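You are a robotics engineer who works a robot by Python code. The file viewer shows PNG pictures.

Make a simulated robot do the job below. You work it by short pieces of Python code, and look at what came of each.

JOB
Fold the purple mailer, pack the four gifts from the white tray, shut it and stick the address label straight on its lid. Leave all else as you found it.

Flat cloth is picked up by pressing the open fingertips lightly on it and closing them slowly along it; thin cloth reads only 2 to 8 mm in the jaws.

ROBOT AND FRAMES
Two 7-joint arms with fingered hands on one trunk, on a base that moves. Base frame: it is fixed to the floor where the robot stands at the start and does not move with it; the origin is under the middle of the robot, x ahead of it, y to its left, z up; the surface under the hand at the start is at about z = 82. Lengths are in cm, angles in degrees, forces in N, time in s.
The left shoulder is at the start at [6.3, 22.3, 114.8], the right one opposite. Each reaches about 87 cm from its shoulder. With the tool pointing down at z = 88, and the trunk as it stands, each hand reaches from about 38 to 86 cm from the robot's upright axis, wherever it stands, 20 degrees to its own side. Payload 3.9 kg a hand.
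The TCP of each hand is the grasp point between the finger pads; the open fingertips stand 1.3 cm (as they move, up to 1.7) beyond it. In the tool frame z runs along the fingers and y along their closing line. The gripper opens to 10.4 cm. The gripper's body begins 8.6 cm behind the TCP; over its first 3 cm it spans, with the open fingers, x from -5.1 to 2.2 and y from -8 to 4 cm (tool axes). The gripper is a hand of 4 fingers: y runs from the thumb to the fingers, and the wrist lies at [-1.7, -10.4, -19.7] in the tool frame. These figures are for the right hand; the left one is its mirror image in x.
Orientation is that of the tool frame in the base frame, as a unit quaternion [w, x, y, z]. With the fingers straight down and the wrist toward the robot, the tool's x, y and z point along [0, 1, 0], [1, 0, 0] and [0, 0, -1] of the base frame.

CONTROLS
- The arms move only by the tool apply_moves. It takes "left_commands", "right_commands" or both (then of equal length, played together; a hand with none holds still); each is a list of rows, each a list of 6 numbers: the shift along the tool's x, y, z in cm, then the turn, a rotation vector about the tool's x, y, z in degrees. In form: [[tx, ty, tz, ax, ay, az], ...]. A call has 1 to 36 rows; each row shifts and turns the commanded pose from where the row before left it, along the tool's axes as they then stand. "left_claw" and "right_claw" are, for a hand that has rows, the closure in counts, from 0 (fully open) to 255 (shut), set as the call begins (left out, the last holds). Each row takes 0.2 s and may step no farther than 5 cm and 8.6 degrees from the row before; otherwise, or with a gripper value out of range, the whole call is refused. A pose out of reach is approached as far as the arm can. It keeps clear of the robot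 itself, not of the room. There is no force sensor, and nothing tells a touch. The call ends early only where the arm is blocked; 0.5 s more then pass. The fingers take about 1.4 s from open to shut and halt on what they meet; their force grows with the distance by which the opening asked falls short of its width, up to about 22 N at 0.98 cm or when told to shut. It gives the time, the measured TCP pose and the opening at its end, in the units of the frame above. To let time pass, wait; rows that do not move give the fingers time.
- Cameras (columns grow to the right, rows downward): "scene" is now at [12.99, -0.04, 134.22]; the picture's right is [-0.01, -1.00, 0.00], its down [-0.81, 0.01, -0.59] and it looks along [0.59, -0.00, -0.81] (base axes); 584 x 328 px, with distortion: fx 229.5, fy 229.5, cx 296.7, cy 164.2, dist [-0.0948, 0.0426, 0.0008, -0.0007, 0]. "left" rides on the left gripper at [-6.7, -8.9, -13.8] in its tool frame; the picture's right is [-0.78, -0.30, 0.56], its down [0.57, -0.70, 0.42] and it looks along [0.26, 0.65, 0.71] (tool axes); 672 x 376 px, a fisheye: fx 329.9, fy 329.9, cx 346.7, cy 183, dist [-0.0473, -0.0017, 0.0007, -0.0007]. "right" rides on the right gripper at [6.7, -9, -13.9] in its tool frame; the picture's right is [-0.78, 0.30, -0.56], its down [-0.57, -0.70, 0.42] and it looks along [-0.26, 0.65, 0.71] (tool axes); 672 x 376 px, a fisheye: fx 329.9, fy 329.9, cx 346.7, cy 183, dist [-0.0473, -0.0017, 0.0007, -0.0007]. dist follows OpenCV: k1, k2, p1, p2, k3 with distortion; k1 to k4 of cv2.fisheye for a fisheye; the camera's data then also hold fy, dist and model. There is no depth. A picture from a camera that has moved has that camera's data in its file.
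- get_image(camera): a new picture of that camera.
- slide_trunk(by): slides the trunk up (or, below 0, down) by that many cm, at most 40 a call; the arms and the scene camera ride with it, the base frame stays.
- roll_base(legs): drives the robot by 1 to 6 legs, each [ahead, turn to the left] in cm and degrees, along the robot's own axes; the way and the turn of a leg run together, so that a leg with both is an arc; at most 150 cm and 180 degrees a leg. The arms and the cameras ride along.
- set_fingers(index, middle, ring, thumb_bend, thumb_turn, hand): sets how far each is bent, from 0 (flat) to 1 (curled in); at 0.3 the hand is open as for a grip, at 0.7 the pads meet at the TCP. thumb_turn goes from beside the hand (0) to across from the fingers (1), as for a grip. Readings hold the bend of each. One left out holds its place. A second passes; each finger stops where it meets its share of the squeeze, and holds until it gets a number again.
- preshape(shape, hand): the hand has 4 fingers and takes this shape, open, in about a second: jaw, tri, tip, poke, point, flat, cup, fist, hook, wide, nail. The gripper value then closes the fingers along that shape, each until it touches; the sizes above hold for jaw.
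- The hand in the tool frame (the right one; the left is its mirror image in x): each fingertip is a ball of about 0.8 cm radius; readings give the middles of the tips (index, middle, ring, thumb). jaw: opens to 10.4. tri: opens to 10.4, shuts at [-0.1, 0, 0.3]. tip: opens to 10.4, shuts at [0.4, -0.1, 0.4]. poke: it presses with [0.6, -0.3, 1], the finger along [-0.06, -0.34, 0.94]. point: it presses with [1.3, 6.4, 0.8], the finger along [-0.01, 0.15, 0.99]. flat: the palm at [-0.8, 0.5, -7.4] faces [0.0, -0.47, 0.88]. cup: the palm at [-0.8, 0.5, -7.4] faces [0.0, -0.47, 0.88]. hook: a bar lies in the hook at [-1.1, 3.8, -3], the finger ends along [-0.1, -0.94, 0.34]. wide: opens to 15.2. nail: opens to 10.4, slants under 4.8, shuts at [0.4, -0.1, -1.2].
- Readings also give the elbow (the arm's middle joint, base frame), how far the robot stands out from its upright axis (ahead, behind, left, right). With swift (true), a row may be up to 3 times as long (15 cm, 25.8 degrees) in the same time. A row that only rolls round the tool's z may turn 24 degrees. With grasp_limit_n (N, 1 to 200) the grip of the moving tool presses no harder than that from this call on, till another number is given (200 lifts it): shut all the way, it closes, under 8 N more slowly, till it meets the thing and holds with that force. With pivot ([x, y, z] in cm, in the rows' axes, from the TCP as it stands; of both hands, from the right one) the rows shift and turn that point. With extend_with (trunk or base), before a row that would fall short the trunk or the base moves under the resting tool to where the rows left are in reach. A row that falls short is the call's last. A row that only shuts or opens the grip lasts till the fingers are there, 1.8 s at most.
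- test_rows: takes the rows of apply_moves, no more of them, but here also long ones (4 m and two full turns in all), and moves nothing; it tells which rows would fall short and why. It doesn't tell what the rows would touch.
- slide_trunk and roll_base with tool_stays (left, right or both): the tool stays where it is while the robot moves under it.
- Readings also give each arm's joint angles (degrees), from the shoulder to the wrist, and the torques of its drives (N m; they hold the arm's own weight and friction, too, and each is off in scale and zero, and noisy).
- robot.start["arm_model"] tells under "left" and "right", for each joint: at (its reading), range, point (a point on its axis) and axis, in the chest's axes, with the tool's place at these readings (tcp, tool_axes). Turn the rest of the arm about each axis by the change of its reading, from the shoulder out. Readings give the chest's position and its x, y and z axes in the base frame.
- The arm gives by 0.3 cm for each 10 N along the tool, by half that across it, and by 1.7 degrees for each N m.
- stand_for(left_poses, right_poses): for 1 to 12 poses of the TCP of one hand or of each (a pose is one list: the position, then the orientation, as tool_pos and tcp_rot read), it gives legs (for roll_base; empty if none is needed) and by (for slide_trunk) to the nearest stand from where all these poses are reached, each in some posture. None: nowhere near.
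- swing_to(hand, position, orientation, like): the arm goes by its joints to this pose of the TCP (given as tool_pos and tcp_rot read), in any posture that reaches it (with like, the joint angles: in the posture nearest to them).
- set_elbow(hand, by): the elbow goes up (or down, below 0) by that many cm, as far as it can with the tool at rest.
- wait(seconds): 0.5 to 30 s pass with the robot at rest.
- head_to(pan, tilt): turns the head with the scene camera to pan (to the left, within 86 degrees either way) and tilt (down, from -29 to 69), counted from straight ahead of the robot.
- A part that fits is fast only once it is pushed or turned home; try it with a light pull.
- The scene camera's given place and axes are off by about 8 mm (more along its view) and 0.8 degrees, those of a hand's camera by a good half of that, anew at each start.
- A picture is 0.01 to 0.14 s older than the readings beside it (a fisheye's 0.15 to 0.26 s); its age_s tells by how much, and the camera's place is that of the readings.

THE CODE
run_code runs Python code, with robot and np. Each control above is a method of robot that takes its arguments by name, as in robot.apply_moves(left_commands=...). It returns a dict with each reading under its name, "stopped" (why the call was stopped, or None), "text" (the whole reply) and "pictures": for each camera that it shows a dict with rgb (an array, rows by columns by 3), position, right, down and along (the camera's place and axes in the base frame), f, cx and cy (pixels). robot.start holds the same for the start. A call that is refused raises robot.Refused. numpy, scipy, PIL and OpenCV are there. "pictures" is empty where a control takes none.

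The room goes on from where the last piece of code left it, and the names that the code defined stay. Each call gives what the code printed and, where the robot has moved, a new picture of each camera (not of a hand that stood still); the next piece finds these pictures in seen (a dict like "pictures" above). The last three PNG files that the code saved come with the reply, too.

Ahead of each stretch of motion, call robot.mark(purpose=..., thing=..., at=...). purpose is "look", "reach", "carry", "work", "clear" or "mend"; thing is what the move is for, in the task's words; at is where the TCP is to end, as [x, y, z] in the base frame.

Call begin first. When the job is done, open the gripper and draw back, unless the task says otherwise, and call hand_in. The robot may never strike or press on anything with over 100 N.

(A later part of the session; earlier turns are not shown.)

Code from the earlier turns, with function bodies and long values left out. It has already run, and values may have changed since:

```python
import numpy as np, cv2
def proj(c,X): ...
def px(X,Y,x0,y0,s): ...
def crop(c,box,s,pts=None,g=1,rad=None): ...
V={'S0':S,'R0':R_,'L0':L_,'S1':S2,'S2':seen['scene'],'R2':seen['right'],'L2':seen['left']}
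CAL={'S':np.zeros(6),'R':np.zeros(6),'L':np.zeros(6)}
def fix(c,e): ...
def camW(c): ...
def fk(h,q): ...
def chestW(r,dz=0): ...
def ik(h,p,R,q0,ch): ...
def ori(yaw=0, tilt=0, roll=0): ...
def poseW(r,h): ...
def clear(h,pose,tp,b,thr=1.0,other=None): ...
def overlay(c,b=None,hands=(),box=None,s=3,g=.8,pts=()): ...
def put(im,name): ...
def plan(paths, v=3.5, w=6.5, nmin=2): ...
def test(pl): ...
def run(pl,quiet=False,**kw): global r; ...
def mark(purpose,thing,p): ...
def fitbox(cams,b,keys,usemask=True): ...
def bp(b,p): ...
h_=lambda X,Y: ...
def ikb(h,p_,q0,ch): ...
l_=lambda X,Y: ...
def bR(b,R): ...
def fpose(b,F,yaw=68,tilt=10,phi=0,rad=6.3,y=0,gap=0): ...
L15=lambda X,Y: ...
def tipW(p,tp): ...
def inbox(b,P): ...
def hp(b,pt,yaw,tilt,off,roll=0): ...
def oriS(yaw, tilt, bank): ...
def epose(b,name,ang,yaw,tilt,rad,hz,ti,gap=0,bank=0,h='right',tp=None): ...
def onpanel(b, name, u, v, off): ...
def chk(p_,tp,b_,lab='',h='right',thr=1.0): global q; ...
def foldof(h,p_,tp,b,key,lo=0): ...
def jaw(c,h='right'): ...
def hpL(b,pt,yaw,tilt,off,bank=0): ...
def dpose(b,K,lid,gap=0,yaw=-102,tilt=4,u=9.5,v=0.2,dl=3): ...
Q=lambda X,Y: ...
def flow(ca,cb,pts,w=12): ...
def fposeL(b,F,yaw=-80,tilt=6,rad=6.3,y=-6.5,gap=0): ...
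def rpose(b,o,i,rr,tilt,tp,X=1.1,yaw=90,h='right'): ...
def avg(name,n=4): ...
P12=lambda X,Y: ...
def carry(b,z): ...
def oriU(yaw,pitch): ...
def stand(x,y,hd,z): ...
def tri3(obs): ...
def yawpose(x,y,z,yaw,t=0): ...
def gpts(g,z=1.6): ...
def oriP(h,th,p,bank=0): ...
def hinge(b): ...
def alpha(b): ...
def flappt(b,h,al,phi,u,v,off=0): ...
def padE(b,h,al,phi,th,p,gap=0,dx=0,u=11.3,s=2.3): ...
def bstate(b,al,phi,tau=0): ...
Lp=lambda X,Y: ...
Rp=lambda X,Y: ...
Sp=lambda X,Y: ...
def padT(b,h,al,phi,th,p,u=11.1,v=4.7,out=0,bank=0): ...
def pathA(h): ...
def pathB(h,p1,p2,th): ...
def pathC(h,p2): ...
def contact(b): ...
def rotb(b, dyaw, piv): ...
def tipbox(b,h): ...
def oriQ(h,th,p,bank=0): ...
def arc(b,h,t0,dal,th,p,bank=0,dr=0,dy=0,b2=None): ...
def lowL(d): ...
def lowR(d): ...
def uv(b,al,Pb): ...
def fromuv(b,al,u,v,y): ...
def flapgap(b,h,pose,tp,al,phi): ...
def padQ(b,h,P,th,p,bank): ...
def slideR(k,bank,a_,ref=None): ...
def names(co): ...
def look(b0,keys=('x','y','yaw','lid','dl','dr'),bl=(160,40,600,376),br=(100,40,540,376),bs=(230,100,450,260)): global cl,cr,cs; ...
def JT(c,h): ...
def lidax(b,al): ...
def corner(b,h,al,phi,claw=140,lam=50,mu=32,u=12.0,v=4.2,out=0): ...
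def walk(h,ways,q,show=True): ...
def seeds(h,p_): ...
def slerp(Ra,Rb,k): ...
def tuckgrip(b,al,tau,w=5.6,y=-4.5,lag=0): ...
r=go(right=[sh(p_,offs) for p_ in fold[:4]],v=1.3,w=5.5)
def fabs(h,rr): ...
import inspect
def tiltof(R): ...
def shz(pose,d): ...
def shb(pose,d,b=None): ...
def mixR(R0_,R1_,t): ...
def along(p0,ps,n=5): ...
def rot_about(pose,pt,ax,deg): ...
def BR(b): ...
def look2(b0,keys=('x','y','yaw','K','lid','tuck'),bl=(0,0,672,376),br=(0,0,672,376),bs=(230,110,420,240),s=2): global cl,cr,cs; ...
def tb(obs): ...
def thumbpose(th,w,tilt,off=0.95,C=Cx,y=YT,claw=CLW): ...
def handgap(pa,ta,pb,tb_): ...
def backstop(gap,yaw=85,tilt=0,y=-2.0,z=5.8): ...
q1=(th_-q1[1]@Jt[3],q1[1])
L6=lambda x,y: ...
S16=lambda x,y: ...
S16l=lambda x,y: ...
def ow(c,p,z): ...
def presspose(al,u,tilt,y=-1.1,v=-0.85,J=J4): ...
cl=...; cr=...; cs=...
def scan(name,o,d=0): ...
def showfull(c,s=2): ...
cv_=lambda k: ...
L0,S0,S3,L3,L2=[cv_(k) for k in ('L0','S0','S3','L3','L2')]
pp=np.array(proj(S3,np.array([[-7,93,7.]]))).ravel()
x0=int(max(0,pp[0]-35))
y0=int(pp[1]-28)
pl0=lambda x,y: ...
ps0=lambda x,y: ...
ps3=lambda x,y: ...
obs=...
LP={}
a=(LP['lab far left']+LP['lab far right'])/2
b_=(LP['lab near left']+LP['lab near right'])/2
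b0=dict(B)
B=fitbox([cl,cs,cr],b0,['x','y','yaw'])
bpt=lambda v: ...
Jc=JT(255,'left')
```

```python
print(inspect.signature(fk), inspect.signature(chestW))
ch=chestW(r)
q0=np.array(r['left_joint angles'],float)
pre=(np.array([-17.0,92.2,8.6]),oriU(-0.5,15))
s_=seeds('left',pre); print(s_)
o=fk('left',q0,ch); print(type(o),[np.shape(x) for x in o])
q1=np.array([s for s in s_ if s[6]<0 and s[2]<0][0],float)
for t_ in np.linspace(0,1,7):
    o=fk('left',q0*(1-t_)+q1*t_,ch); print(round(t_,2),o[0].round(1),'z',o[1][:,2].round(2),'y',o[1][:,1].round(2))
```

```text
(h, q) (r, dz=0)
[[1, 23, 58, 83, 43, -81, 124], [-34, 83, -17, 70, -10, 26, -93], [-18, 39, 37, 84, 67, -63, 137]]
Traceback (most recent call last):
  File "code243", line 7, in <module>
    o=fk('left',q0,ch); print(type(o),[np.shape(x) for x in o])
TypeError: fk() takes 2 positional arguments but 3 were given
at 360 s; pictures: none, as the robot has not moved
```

```python
o=fk('left',q0); print(type(o),[np.shape(x) for x in o]); print(type(ch),[np.shape(x) for x in ch])
def fkW(h,q,ch):
    o=fk(h,q); return ch[0]+ch[1]@o[0], ch[1]@o[1]
print(fkW('left',q0,ch)[0].round(1),poseW(r,'left')[0].round(1))
res=ik('left',pre[0],pre[1],np.array([-10,85,-50,75,-15,20,-80.]),ch); print(res)
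```

```text
<class 'tuple'> [(3,), (3, 3), (7, 3), (7, 3)]
<class 'tuple'> [(3,), (3, 3)]
[-11.8  17.5  14.7] [-11.9  17.5  14.7]
(array([ -32.74831248,   86.78925145,  -22.27705496,   72.73460198,
          2.10163148,   23.92794494, -100.88708442]), np.float64(0.0007326516608340078), array([[-49.65335958,  37.80512021,  47.677768  ],
       [-50.725298  ,  44.66647865,  47.98585211],
       [-52.31679118,  53.19503939,  47.95868575],
       [-54.2796894 ,  73.41792189,  45.50193655],
       [-49.8008837 ,  80.41289738,  37.83735866],
       [-33.30115591,  90.6700987 ,  23.7648012 ],
       [-29.91664316,  90.63958648,  19.4319903 ]]))
at 360 s; pictures: none, as the robot has not moved
```

```python
res=ik('left',pre[0],pre[1],np.array([0,85,-60,73,-30,20,-65.]),ch); q1=res[0]; print(q1.round(0),res[1])
for t_ in np.linspace(0,1,7):
    p,R=fkW('left',q0*(1-t_)+q1*t_,ch); print(round(t_,2),p.round(1),'z',R[:,2].round(2),'y',R[:,1].round(2),'wrist',(p+R@np.array([1.7,-10.4,-19.7])).round(1))
```

```text
[-34.  83. -16.  70. -11.  26. -93.] 0.0027513868195373687
0.0 [-11.8  17.5  14.7] z [ 0.09 -0.   -1.  ] y [ 0.99 -0.04  0.09] wrist [-23.9  19.8  33.4]
0.17 [-5.6 22.8 10.5] z [ 0.07  0.07 -1.  ] y [ 0.94 -0.32  0.04] wrist [-16.2  26.5  29.8]
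0.33 [-0.3 35.   5.2] z [ 0.2   0.23 -0.95] y [ 0.81 -0.58  0.03] wrist [-11.8  37.8  24.1]
0.5 [ 0.7 52.1  0.7] z [ 0.42  0.45 -0.79] y [ 0.6  -0.79 -0.13] wrist [-12.6  52.1  18.6]
0.67 [-3.  69.8 -0.4] z [ 0.65  0.56 -0.51] y [ 0.32 -0.81 -0.49] wrist [-18.   67.   15.9]
0.83 [-9.7 83.9  2.8] z [ 0.88  0.4  -0.27] y [-0.02 -0.53 -0.85] wrist [-26.   80.3  17.7]
1.0 [-17.   92.2   8.6] z [ 0.97 -0.01 -0.26] y [-0.26  0.   -0.97] wrist [-33.3  90.7  23.7]
at 360 s; pictures: none, as the robot has not moved
```

```python
way=[(0.17,(-10.5,25,18.5)),(0.33,(-9.5,38,20.5)),(0.5,(-10,54,20)),(0.67,(-13,70,17.5)),(0.83,(-17.5,84,13.5)),(0.94,(-18.8,90.6,10.2))]
ps=[(np.array(p,float),fkW('left',q0*(1-t_)+q1*t_,ch)[1]) for t_,p in way]+[pre]
pl=plan({'left':ps},v=4.0,w=7.8); t=test(pl)
if 'every row is in reach' in t:
    mark('reach','address label',pre[0])
    run(pl,left_claw=170)
    cl=avg('left'); cs=avg('scene'); cr=avg('right')
    put(crop(cl,(0,0,672,376),2,pts=[LP[k] for k in LP]),'a.png'); put(crop(cs,(0,130,150,230),9,g=0.8,pts=[LP[k] for k in LP]),'b.png')
```

```text
26 rows: every row is in reach
left fingertips at the last pose, as now bent (base frame): [[51.1, 57.1, 87.0], [50.7, 55.0, 87.0], [49.9, 52.9, 87.1], [52.6, 55.8, 93.7]]
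left tcp [-17.04  92.18   8.33] err [-0.04 -0.02 -0.27] [-0.2 -0.2 -0.1] w 3.6 bend [0.57, 0.57, 0.57, 0.56, 1.0]
   tips [[-17.31, 93.09, 5.78], [-17.31, 91.05, 5.81], [-17.73, 88.97, 5.97], [-16.1, 92.17, 10.89]]
   q [21.6, 100.0, -79.3, 70.6, -165.0, -27.2, 84.3] tq [5.68, 18.82, 4.96, -4.67, 0.09, -0.03, 0.03] elb [-46.  73.  51.]
at 367 s; pictures: scene, left, a.png, b.png
```

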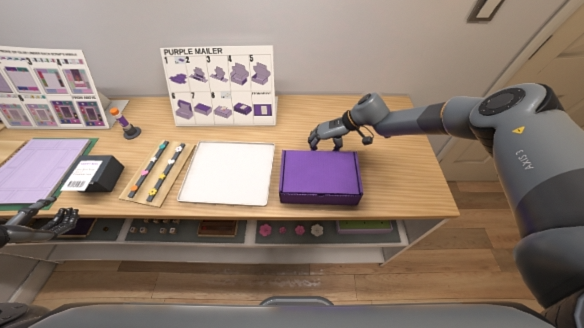

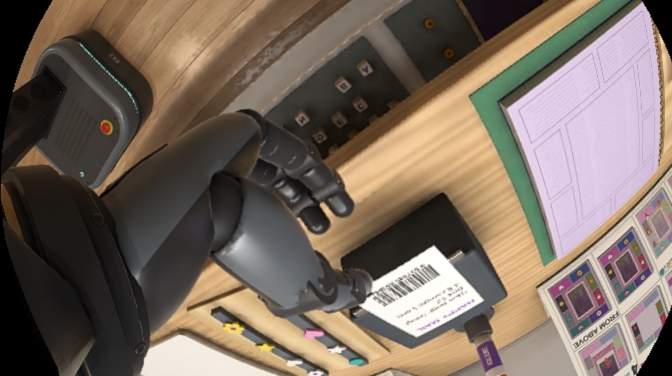

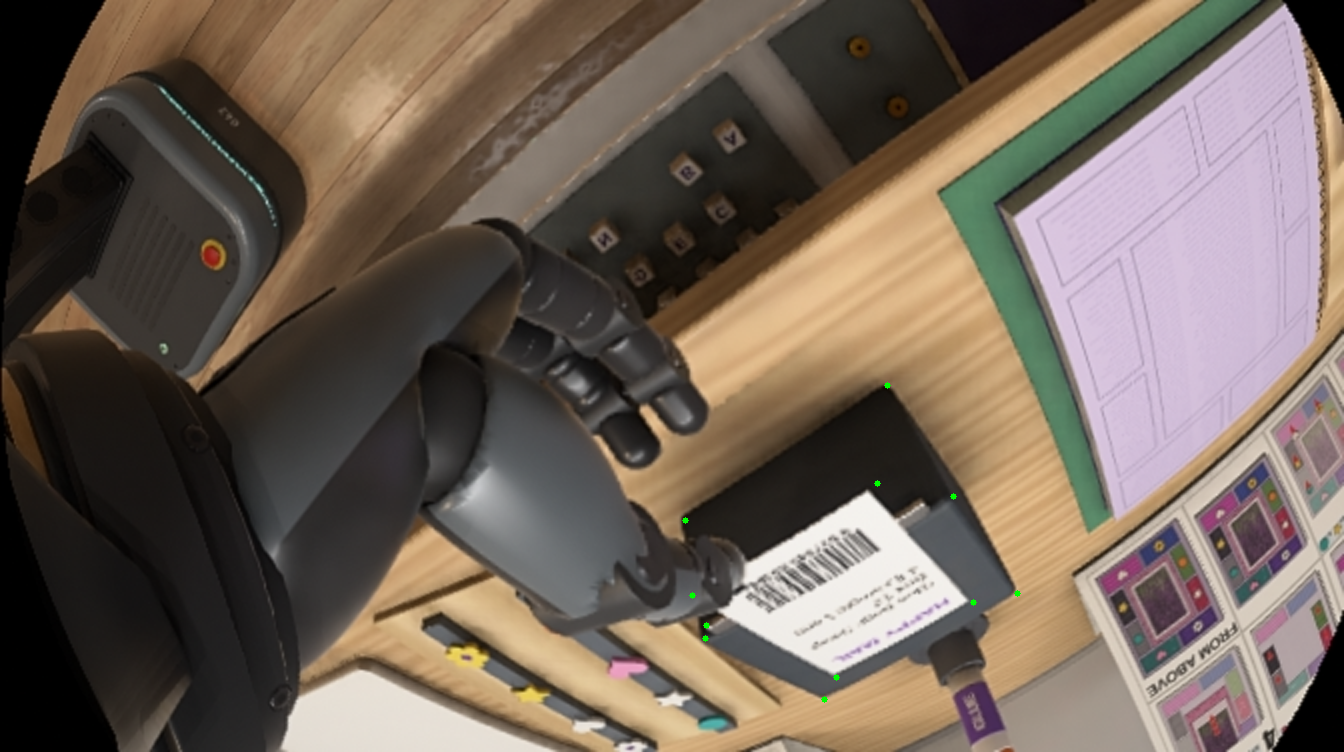

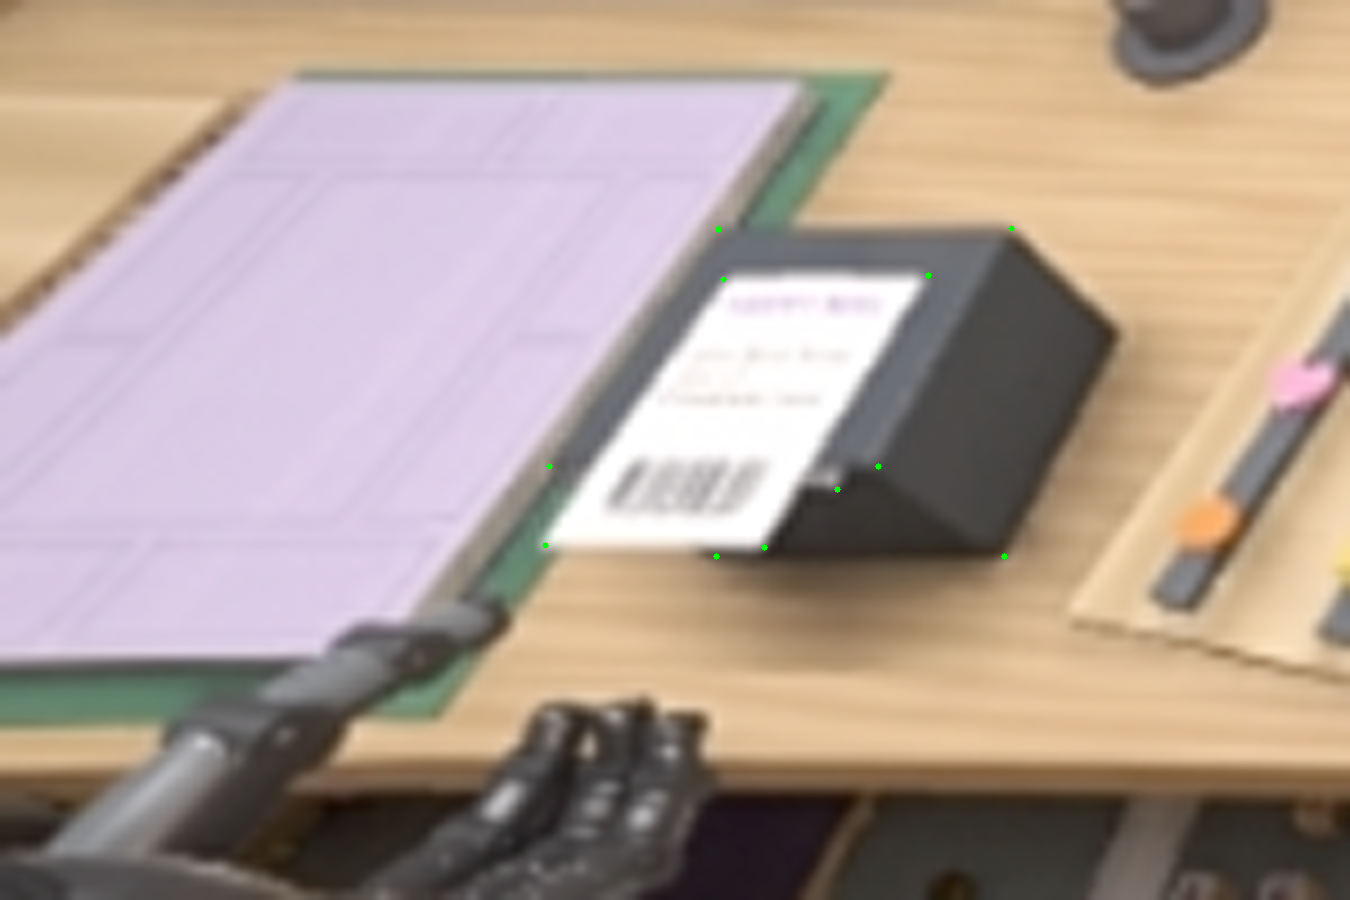

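```python
put(crop(cl,(340,215,520,360),7,g=0.8),'a.png')
PIT=15
def lab_pose(p,yaw,pit): return (np.array(p,float),oriU(yaw,pit))
gr=lab_pose([-10.75,92.2,7.55],-0.5,PIT)
peel=[lab_pose([-12,92.2,9.0],-0.5,PIT),lab_pose([-14,91.5,12.5],-0.5,PIT+2)]
plc=(bpt([-5.1,-1,11.3]),bR(B,oriU(0,31)))
car=[lab_pose([-14,80,17],0,22),lab_pose([-13,55,19],-1,28),lab_pose([-11,28,17],-2,31),(plc[0]+np.array([0,2,3.0]),plc[1]),plc]
pl=plan({'left':[lab_pose([-13,92.2,7.7],-0.5,PIT),gr]+peel+car},v=4.0,w=7.8); t=test(pl)
```

```text
25 rows: left hand would fall short: row 5, 6, 7, 8, 9, 10, 11, 12, 13, 14, 15, 16, 17, 18 (row 5: joint 3, 5 at its end (1 is at the shoulder); short by 3.9 cm and 2.0 degrees; another posture of the arm reaches the last pose; with extend_with the robot looks for a place from which the rows are in reach)
left fingertips at the last pose, as now bent (base frame): [[44.4, -21.7, 91.0], [43.9, -23.6, 91.0], [43.2, -25.6, 91.2], [46.7, -23.1, 95.5]]
at 367 s; pictures: scene, a.png
```

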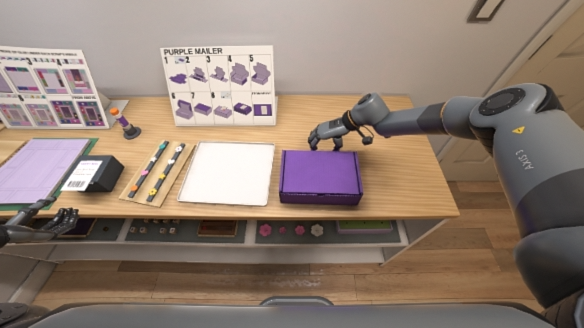

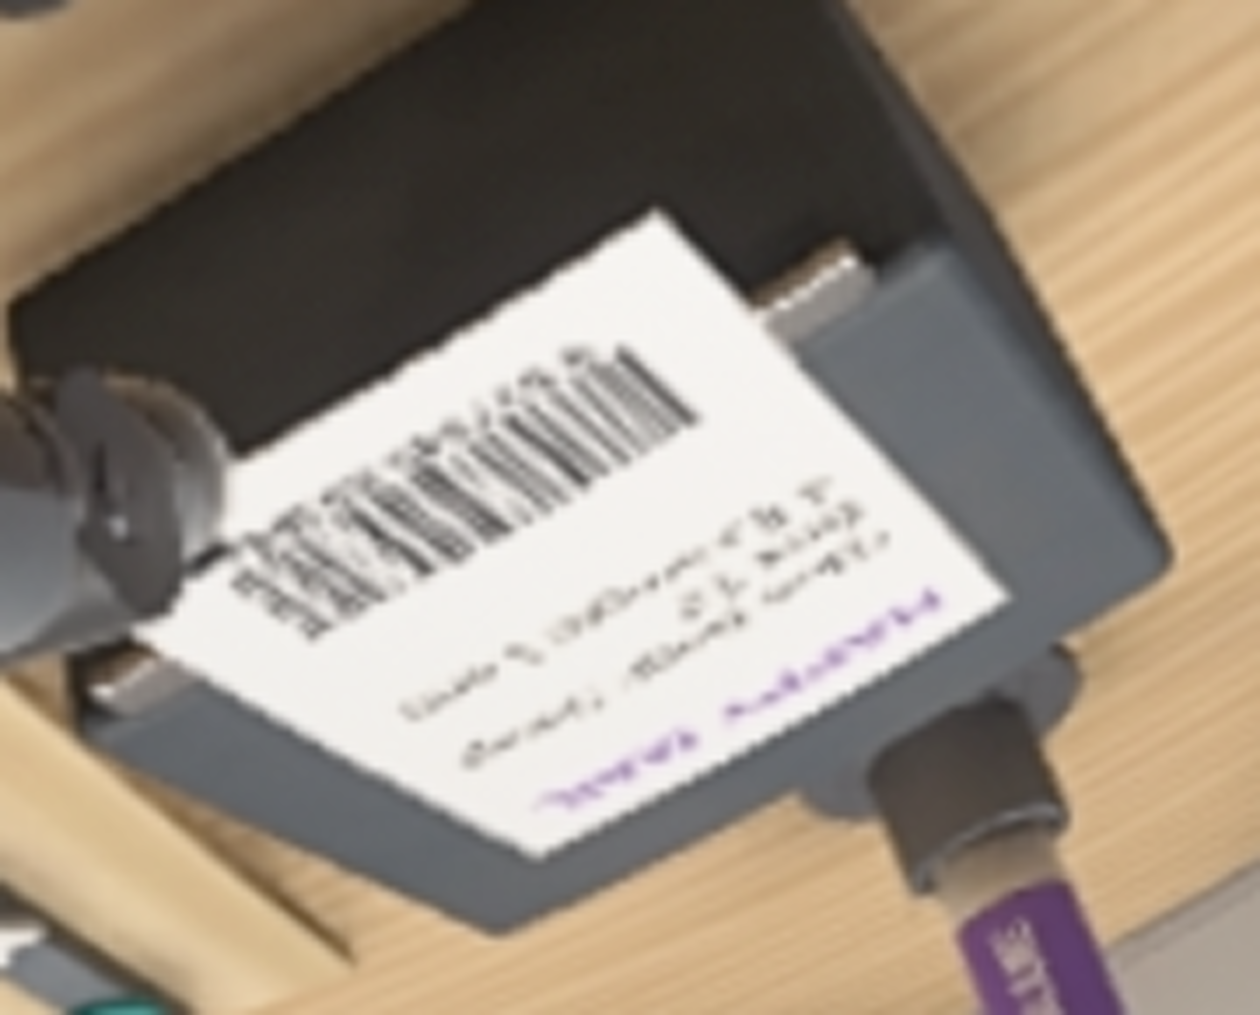

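```python
import io, contextlib
def qtest(pl):
    with contextlib.redirect_stdout(io.StringIO()):
        t=test(pl)
    return t.split('\n')[0][:170]
head=[lab_pose([-13,92.2,7.7],-0.5,PIT),gr]
print('grasp',qtest(plan({'left':head},v=2,w=7.8)))
print('peel',qtest(plan({'left':head+peel},v=2,w=7.8)))
for yaw_ in (0,20,-20):
  for pit in (0,15,35,50):
    pk=[lab_pose([-12,92.2,9.0],-0.5,PIT),lab_pose([-14,91.5,12.5],-0.5+yaw_*0.2,PIT+(pit-PIT)*0.25)]
    car=[lab_pose([-14,82,19],yaw_,pit),lab_pose([-13,55,21],yaw_*0.7,(pit*2+31)/3),lab_pose([-11,28,18],-2,31),(plc[0]+np.array([0,2,3.0]),plc[1]),plc]
    print(yaw_,pit,qtest(plan({'left':head+pk+car},v=4.0,w=7.8)))
```

```text
Traceback (most recent call last):
  File "code248", line 8, in <module>
    print('grasp',qtest(plan({'left':head},v=2,w=7.8)))
                  ~~~~~^^^^^^^^^^^^^^^^^^^^^^^^^^^^^^^
  File "code248", line 6, in qtest
    return t.split('\n')[0][:170]
           ^^^^^^^
AttributeError: 'dict' object has no attribute 'split'
at 367 s; pictures: scene
```

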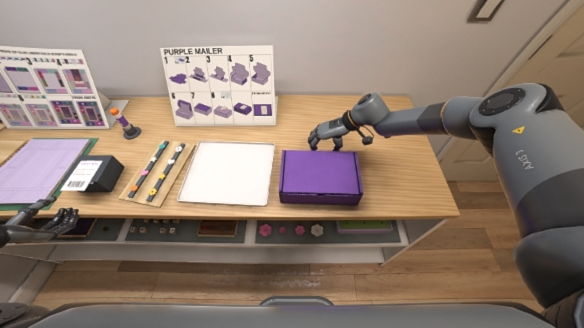

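```python
def qtest(pl):
    with contextlib.redirect_stdout(io.StringIO()):
        t=test(pl)
    return t['text'].split('\n')[0][:190]
with contextlib.redirect_stdout(io.StringIO()): tt=test(plan({'left':head},v=2,w=7.8))
print([k for k in tt.keys()])
print('grasp',qtest(plan({'left':head},v=2,w=7.8)))
print('peel',qtest(plan({'left':head+peel},v=2,w=7.8)))
for yaw_ in (0,20,-20):
  for pit in (0,15,35,50):
    pk=[lab_pose([-12,92.2,9.0],-0.5,PIT),lab_pose([-14,91.5,12.5],-0.5+yaw_*0.2,PIT+(pit-PIT)*0.25)]
    car=[lab_pose([-14,82,19],yaw_,pit),lab_pose([-13,55,21],yaw_*0.7,(pit*2+31)/3),lab_pose([-11,28,18],-2,31),(plc[0]+np.array([0,2,3.0]),plc[1]),plc]
    print(yaw_,pit,qtest(plan({'left':head+pk+car},v=4.0,w=7.8)))
```

```text
['stopped', 'text', 'every row is in reach', 'left fingertips at the last pose, as now bent (base frame)', 'pictures']
grasp every row is in reach
peel every row is in reach
0 0 every row is in reach
0 15 left hand would fall short: row 5, 6, 7, 8, 9, 10, 11, 12, 13, 14, 15, 16, 17, 18, 19 (row 5: joint 3, 5 at its end (1 is at the shoulder); short by 3.7 cm and 0.0 degrees; another posture o
0 35 left hand would fall short: row 4, 5, 6, 7, 8, 9, 10, 11, 12, 13, 14, 15 (row 4: joint 3, 5 at its end (1 is at the shoulder); short by 1.7 cm and 3.0 degrees; another posture of the arm rea
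0 50 left hand would fall short: row 5, 6, 7, 8, 9, 10, 11, 12, 13, 14, 15, 16 (row 5: joint 3, 5 at its end (1 is at the shoulder); short by 2.3 cm and 7.0 degrees; another posture of the arm re
20 0 left hand would fall short: row 13, 14, 15, 16, 17, 18, 19 (row 13: joint 3, 4 at its end (1 is at the shoulder); short by 0.7 cm and 1.0 degrees; another posture of the arm reaches the last
20 15 left hand would fall short: row 5, 6, 7, 8, 9, 10, 11, 12, 13, 14, 15, 16, 17, 18 (row 5: joint 3, 5 at its end (1 is at the shoulder); short by 4.3 cm and 7.0 degrees; another posture of th
20 35 left hand would fall short: row 5, 6, 7, 8, 9, 10, 11, 12, 13, 14 (row 5: joint 3, 5 at its end (1 is at the shoulder); short by 2.6 cm and 6.0 degrees; another posture of the arm reaches th
20 50 left hand would fall short: row 5, 6, 7, 8, 9, 10, 11, 12, 13 (row 5: joint 3, 5 at its end (1 is at the shoulder); short by 2.3 cm and 8.0 degrees; another posture of the arm reaches the la
-20 0 every row is in reach
-20 15 left hand would fall short: row 5, 6, 7, 8, 9, 10, 11, 12, 13, 14, 15, 16, 17, 18, 19, 20, 21 (row 5: joint 3, 5 at its end (1 is at the shoulder); short by 2.6 cm and 4.0 degrees; another p
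-20 35 left hand would fall short: row 5, 6, 7, 8, 9, 10, 11, 12, 13, 14, 15, 16, 17, 18, 19 (row 5: joint 3, 5 at its end (1 is at the shoulder); short by 2.7 cm and 6.0 degrees; another posture o
-20 50 left hand would fall short: row 5, 6, 7, 8, 9, 10, 11, 12, 13, 14, 15, 16, 17, 18 (row 5: joint 3, 5 at its end (1 is at the shoulder); short by 2.0 cm and 7.0 degrees; another posture of th
at 367 s; pictures: scene
```

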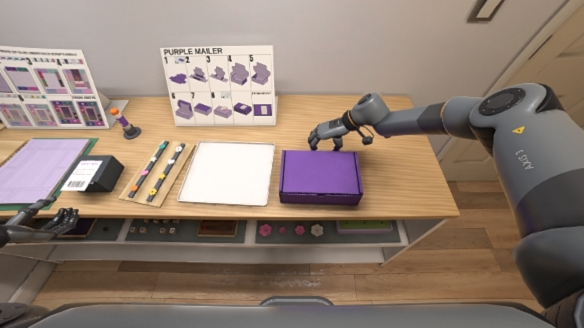

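```python
pc=lambda x,y:px(x,y,340,215,7); pS=lambda x,y:px(x,y,0,130,9)
o2={'near left':[(cl,pc(660,207)),(cs,pS(542,546))],'far left':[(cl,pc(1012,598)),(cs,pS(727,274))],'far right':[(cl,pc(538,860)),(cs,pS(926,275))],'bar right':[(cl,pc(88,690)),(cs,pS(835,487))]}
for k,o in o2.items():
    p,e=tri3(o); print(k,np.array(p).ravel().round(2),e)
for z in (7.3,7.5,7.7):
    print(z,[ow(cl,pc(*p),z).tolist() for p in ((660,207),(232,462),(1012,598),(538,860),(845,240))])
```

```text
near left [-11.56  95.94   7.56] [0.04, 0.04]
far left [-1.000e-02  9.591e+01  7.680e+00] [0.15, 0.15]
far right [1.000e-02 8.824e+01 7.570e+00] [0.09, 0.09]
bar right [-9.12 87.14  7.37] [0.03, 0.03]
7.3 [[-11.31, 95.87, 7.3], [-11.44, 90.78, 7.3], [0.46, 95.79, 7.3], [0.37, 88.05, 7.3], [-9.13, 97.07, 7.3]]
7.5 [[-11.55, 95.92, 7.5], [-11.68, 90.91, 7.5], [0.04, 95.84, 7.5], [-0.04, 88.21, 7.5], [-9.41, 97.1, 7.5]]
7.7 [[-11.8, 95.97, 7.7], [-11.93, 91.03, 7.7], [-0.37, 95.89, 7.7], [-0.45, 88.37, 7.7], [-9.69, 97.13, 7.7]]
at 367 s; pictures: none, as the robot has not moved
```

```python
gr=lab_pose([-10.8,92.1,7.8],0,PIT)
pl=plan({'left':[lab_pose([-13.2,92.1,7.9],0,PIT),gr]},v=1.3,w=5); t=test(pl)
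if 'every row is in reach' in t:
    mark('reach','address label',gr[0]); run(pl)
    cl=avg('left'); cs=avg('scene')
    put(crop(cl,(240,130,520,376),5,g=0.7),'a.png'); put(crop(cs,(30,145,130,220),13,g=0.7),'b.png')
```

```text
6 rows: every row is in reach
left fingertips at the last pose, as now bent (base frame): [[57.4, 55.7, 87.1], [57.1, 53.8, 87.1], [56.3, 51.8, 87.2], [58.5, 54.6, 92.2]]
left tcp [-10.89  92.02   7.45] err [-0.09 -0.08 -0.35] [-0.3 -0.2  0. ] w 3.6 bend [0.57, 0.57, 0.57, 0.56, 1.0]
   tips [[-11.16, 92.93, 4.9], [-11.14, 90.89, 4.94], [-11.54, 88.8, 5.1], [-9.95, 92.03, 10.01]]
   q [46.8, 91.8, -103.8, 62.1, -165.0, -26.9, 90.0] tq [9.6, 14.62, 4.01, -5.61, 0.02, -0.08, 0.04] elb [-41.  73.  49.]
at 368 s; pictures: scene, left, a.png, b.png
```

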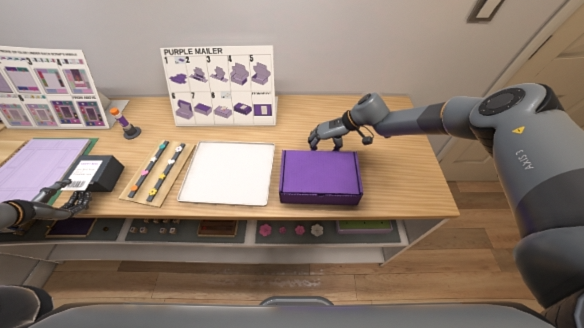

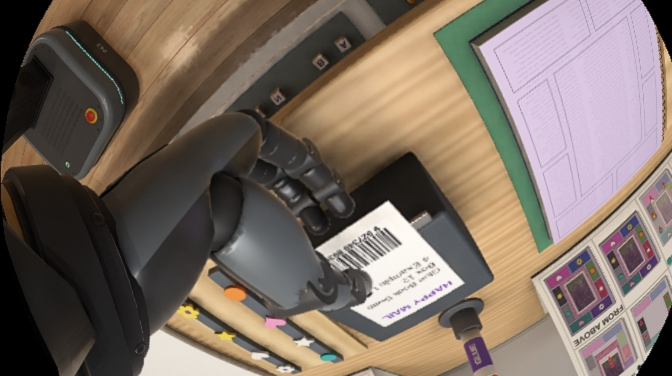

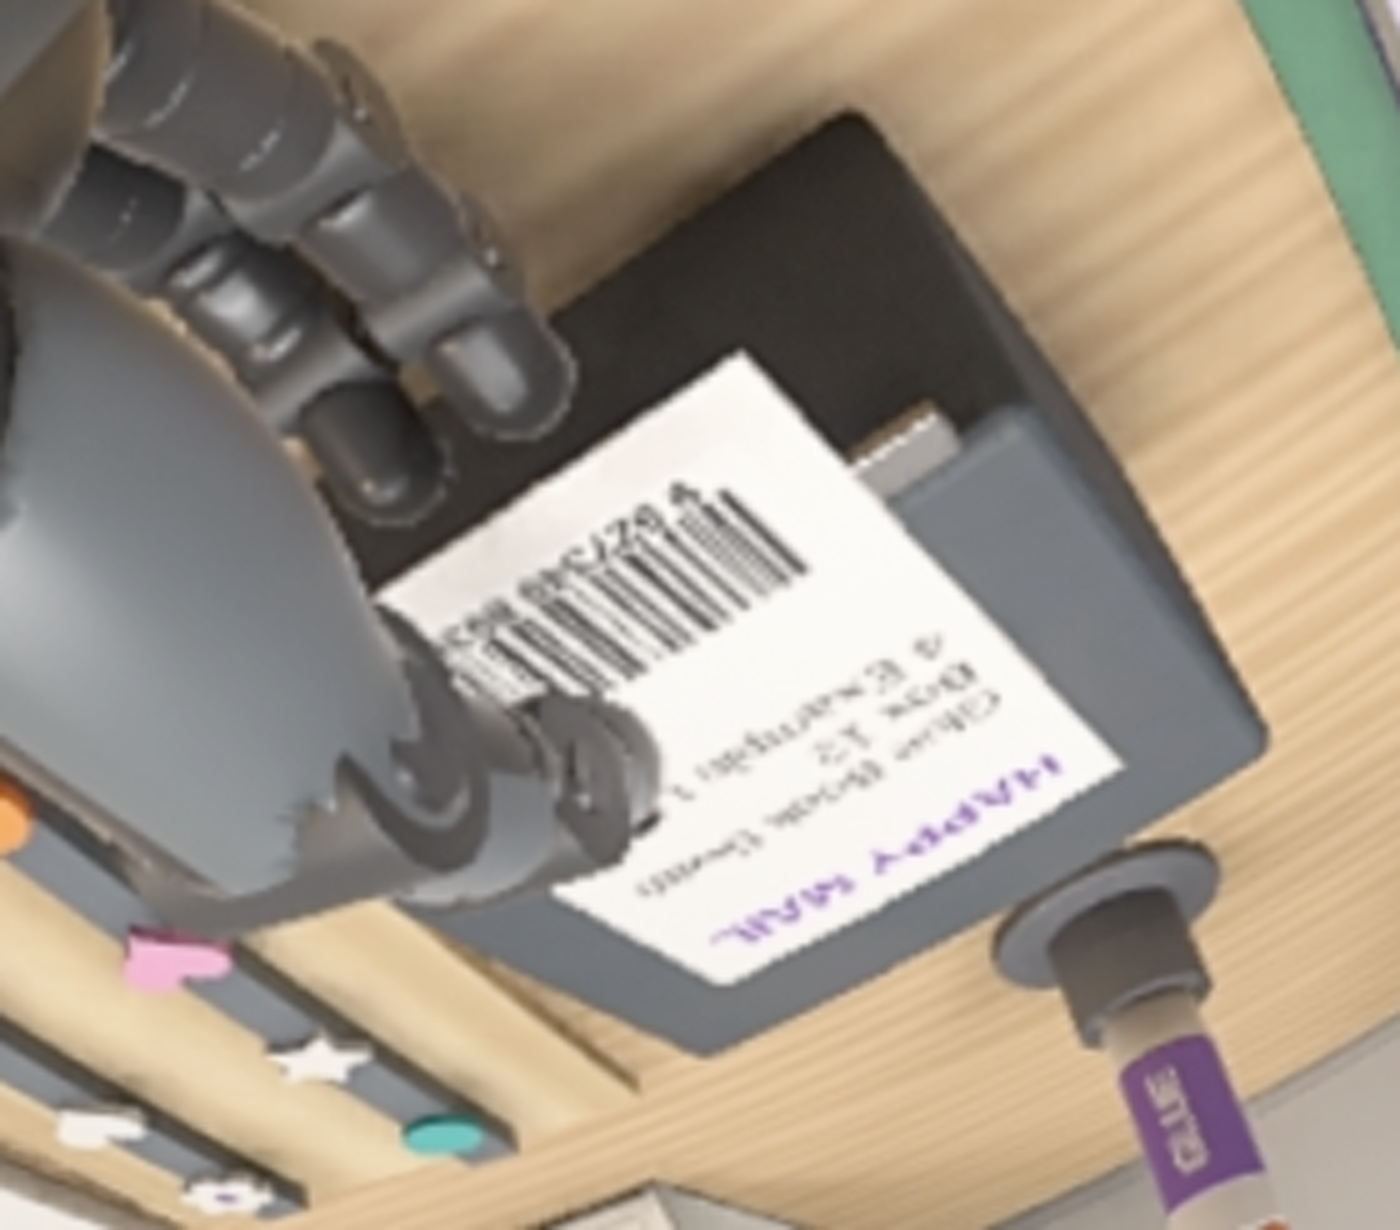

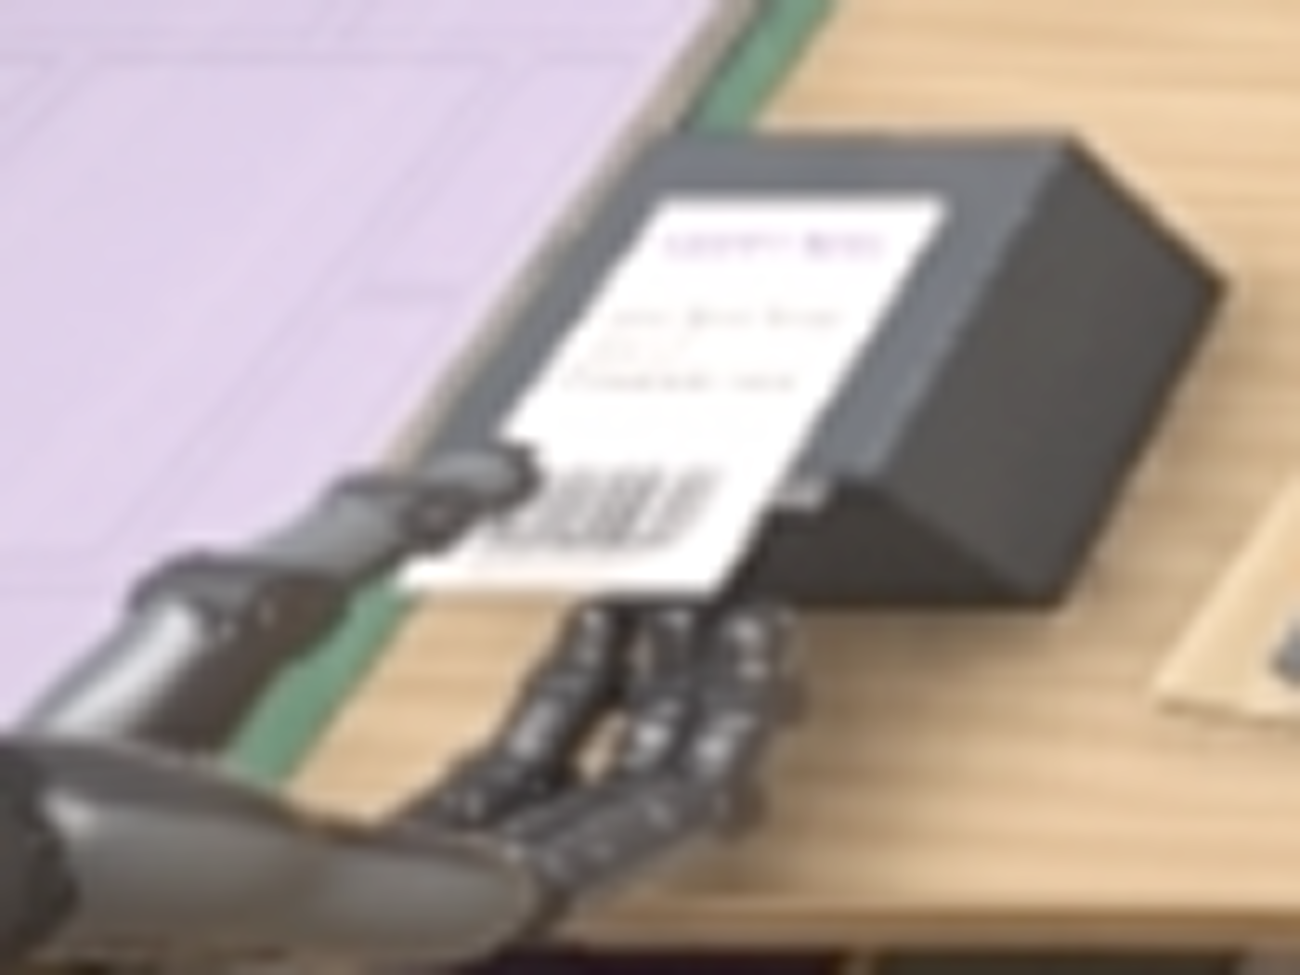

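```python
g2_=(gr[0]+np.array([0.1,0.05,0.12]),gr[1])
pl=plan({'left':[g2_]},v=0.1,w=5,nmin=4); 
mark('reach','address label',g2_[0]); run(pl,left_claw=255,grasp_limit_n=12)
cl=avg('left'); cs=avg('scene')
put(crop(cl,(240,130,520,376),5,g=0.7),'a.png'); put(crop(cs,(30,145,130,220),13,g=0.7),'b.png')
```

```text
left tcp [-10.64  92.16   7.81] err [ 0.06  0.01 -0.11] [-0.3 -0.3 -0.1] w 0.0 bend [0.71, 0.7, 0.72, 0.7, 1.0]
   tips [[-10.5, 92.88, 7.26], [-10.42, 91.11, 7.22], [-10.59, 89.3, 7.73], [-10.21, 92.15, 8.43]]
   q [53.6, 90.6, -113.9, 60.5, -158.3, -28.6, 86.4] tq [8.46, 13.7, 3.7, -6.31, -0.08, 0.07, 0.1] elb [-40.  72.  49.]
at 371 s; pictures: scene, left, a.png, b.png
```

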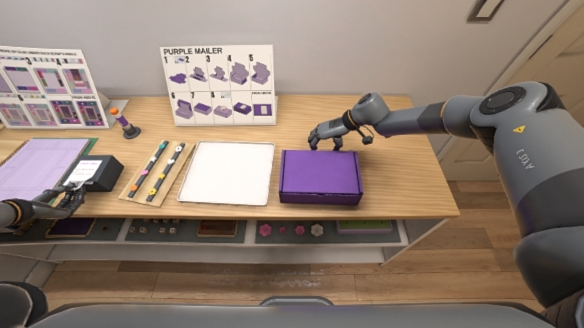

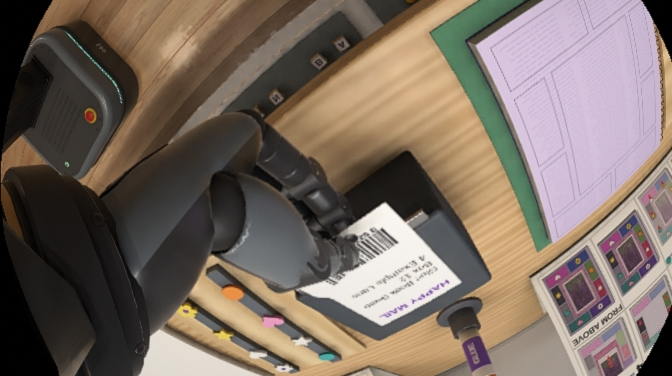

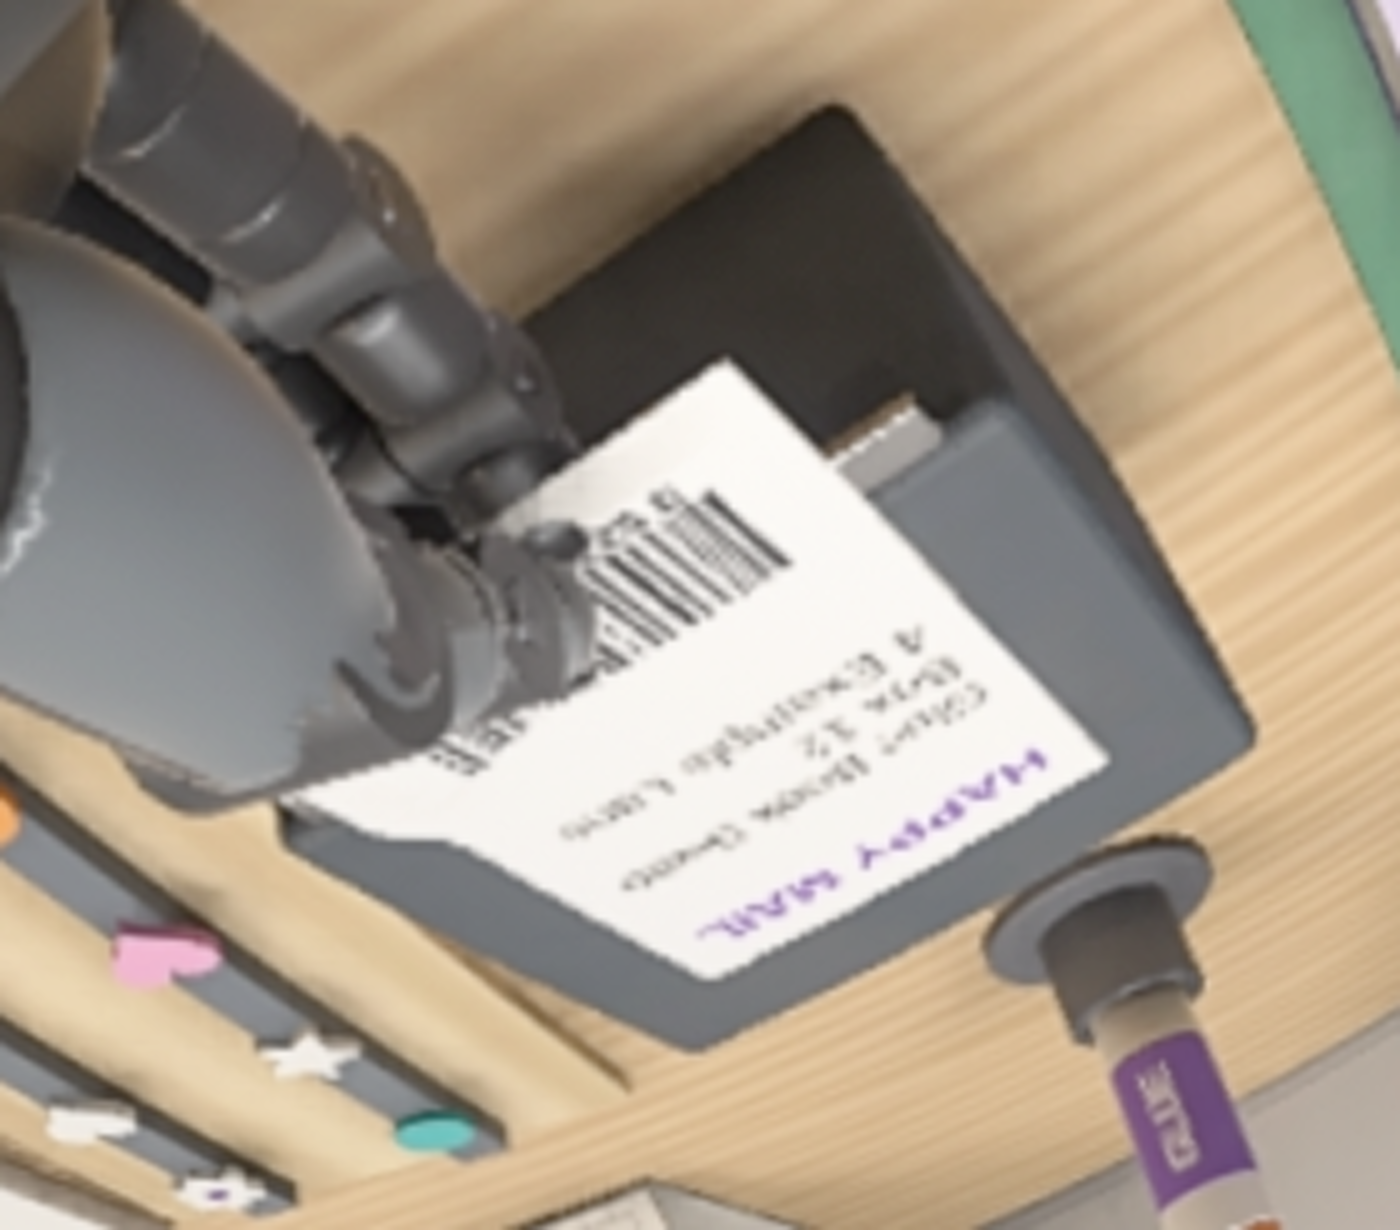

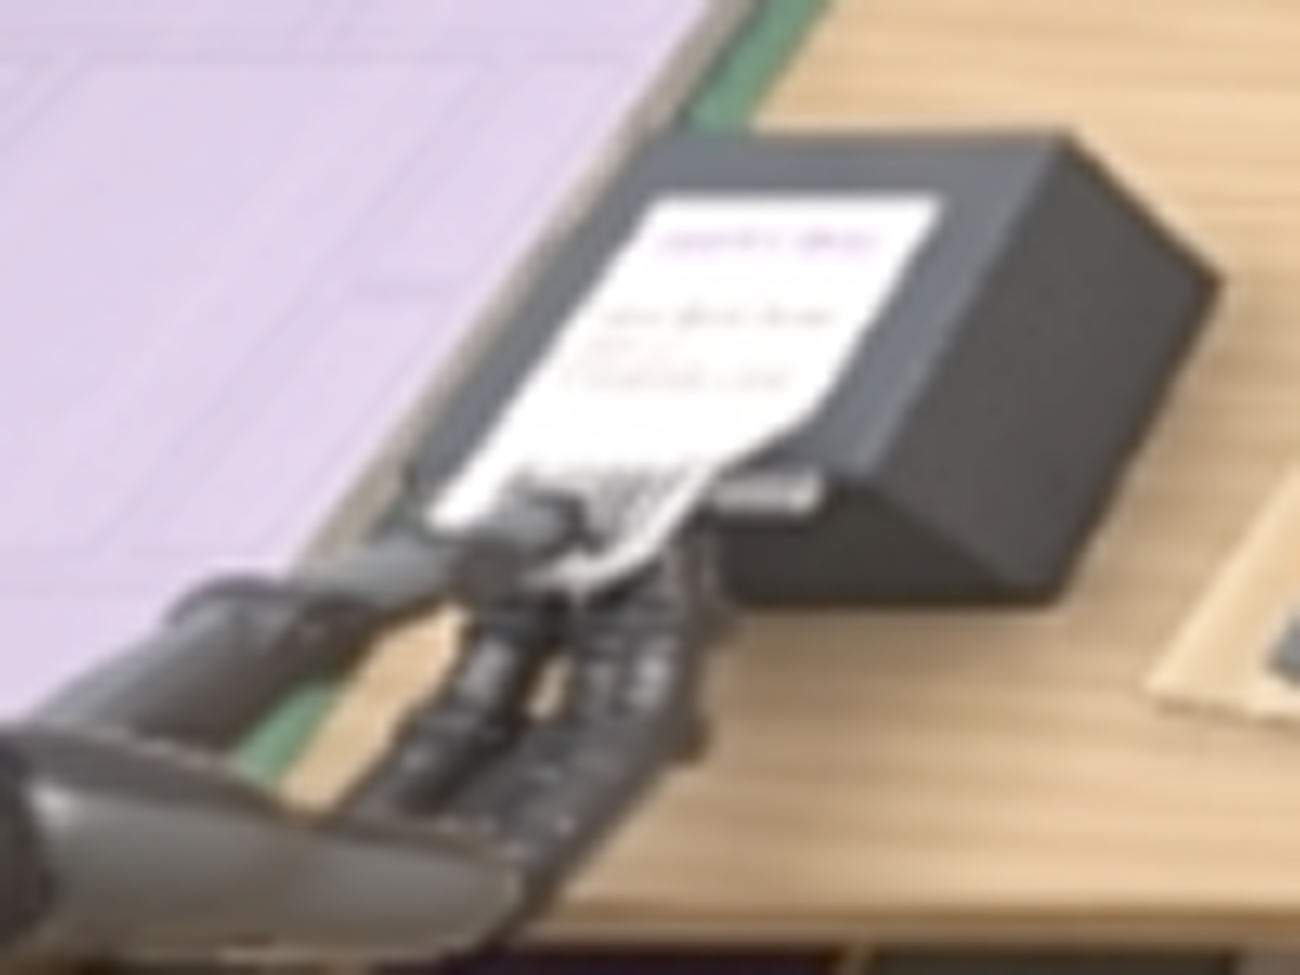

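```python
peel=[lab_pose([-10.3,92.15,9.3],0,16),lab_pose([-9.6,92.15,11.6],0,17)]
pl=plan({'left':peel},v=0.7,w=5); t=test(pl)
if 'every row is in reach' in t:
    mark('work','address label',peel[-1][0]); run(pl)
    cl=avg('left'); cs=avg('scene')
    put(crop(cl,(240,130,520,376),5,g=0.7),'a.png'); put(crop(cs,(30,135,130,210),13,g=0.7),'b.png')
```

```text
7 rows: every row is in reach
left fingertips at the last pose, as now bent (base frame): [[59.0, 55.3, 92.9], [58.8, 53.5, 92.8], [58.2, 51.8, 93.3], [59.2, 54.6, 94.0]]
left tcp [-9.65 92.28 11.2 ] err [-0.05  0.13 -0.4 ] [-0.1 -0.1 -0.1] w 0.0 bend [0.71, 0.71, 0.72, 0.7, 1.0]
   tips [[-9.54, 92.98, 10.5], [-9.39, 91.2, 10.68], [-9.6, 89.42, 11.11], [-9.19, 92.27, 11.8]]
   q [69.8, 92.7, -128.3, 64.6, -165.1, -27.7, 94.8] tq [9.49, 9.42, 4.07, -6.15, -0.02, -0.07, -0.02] elb [-40.  72.  53.]
at 373 s; pictures: scene, left, a.png, b.png
```

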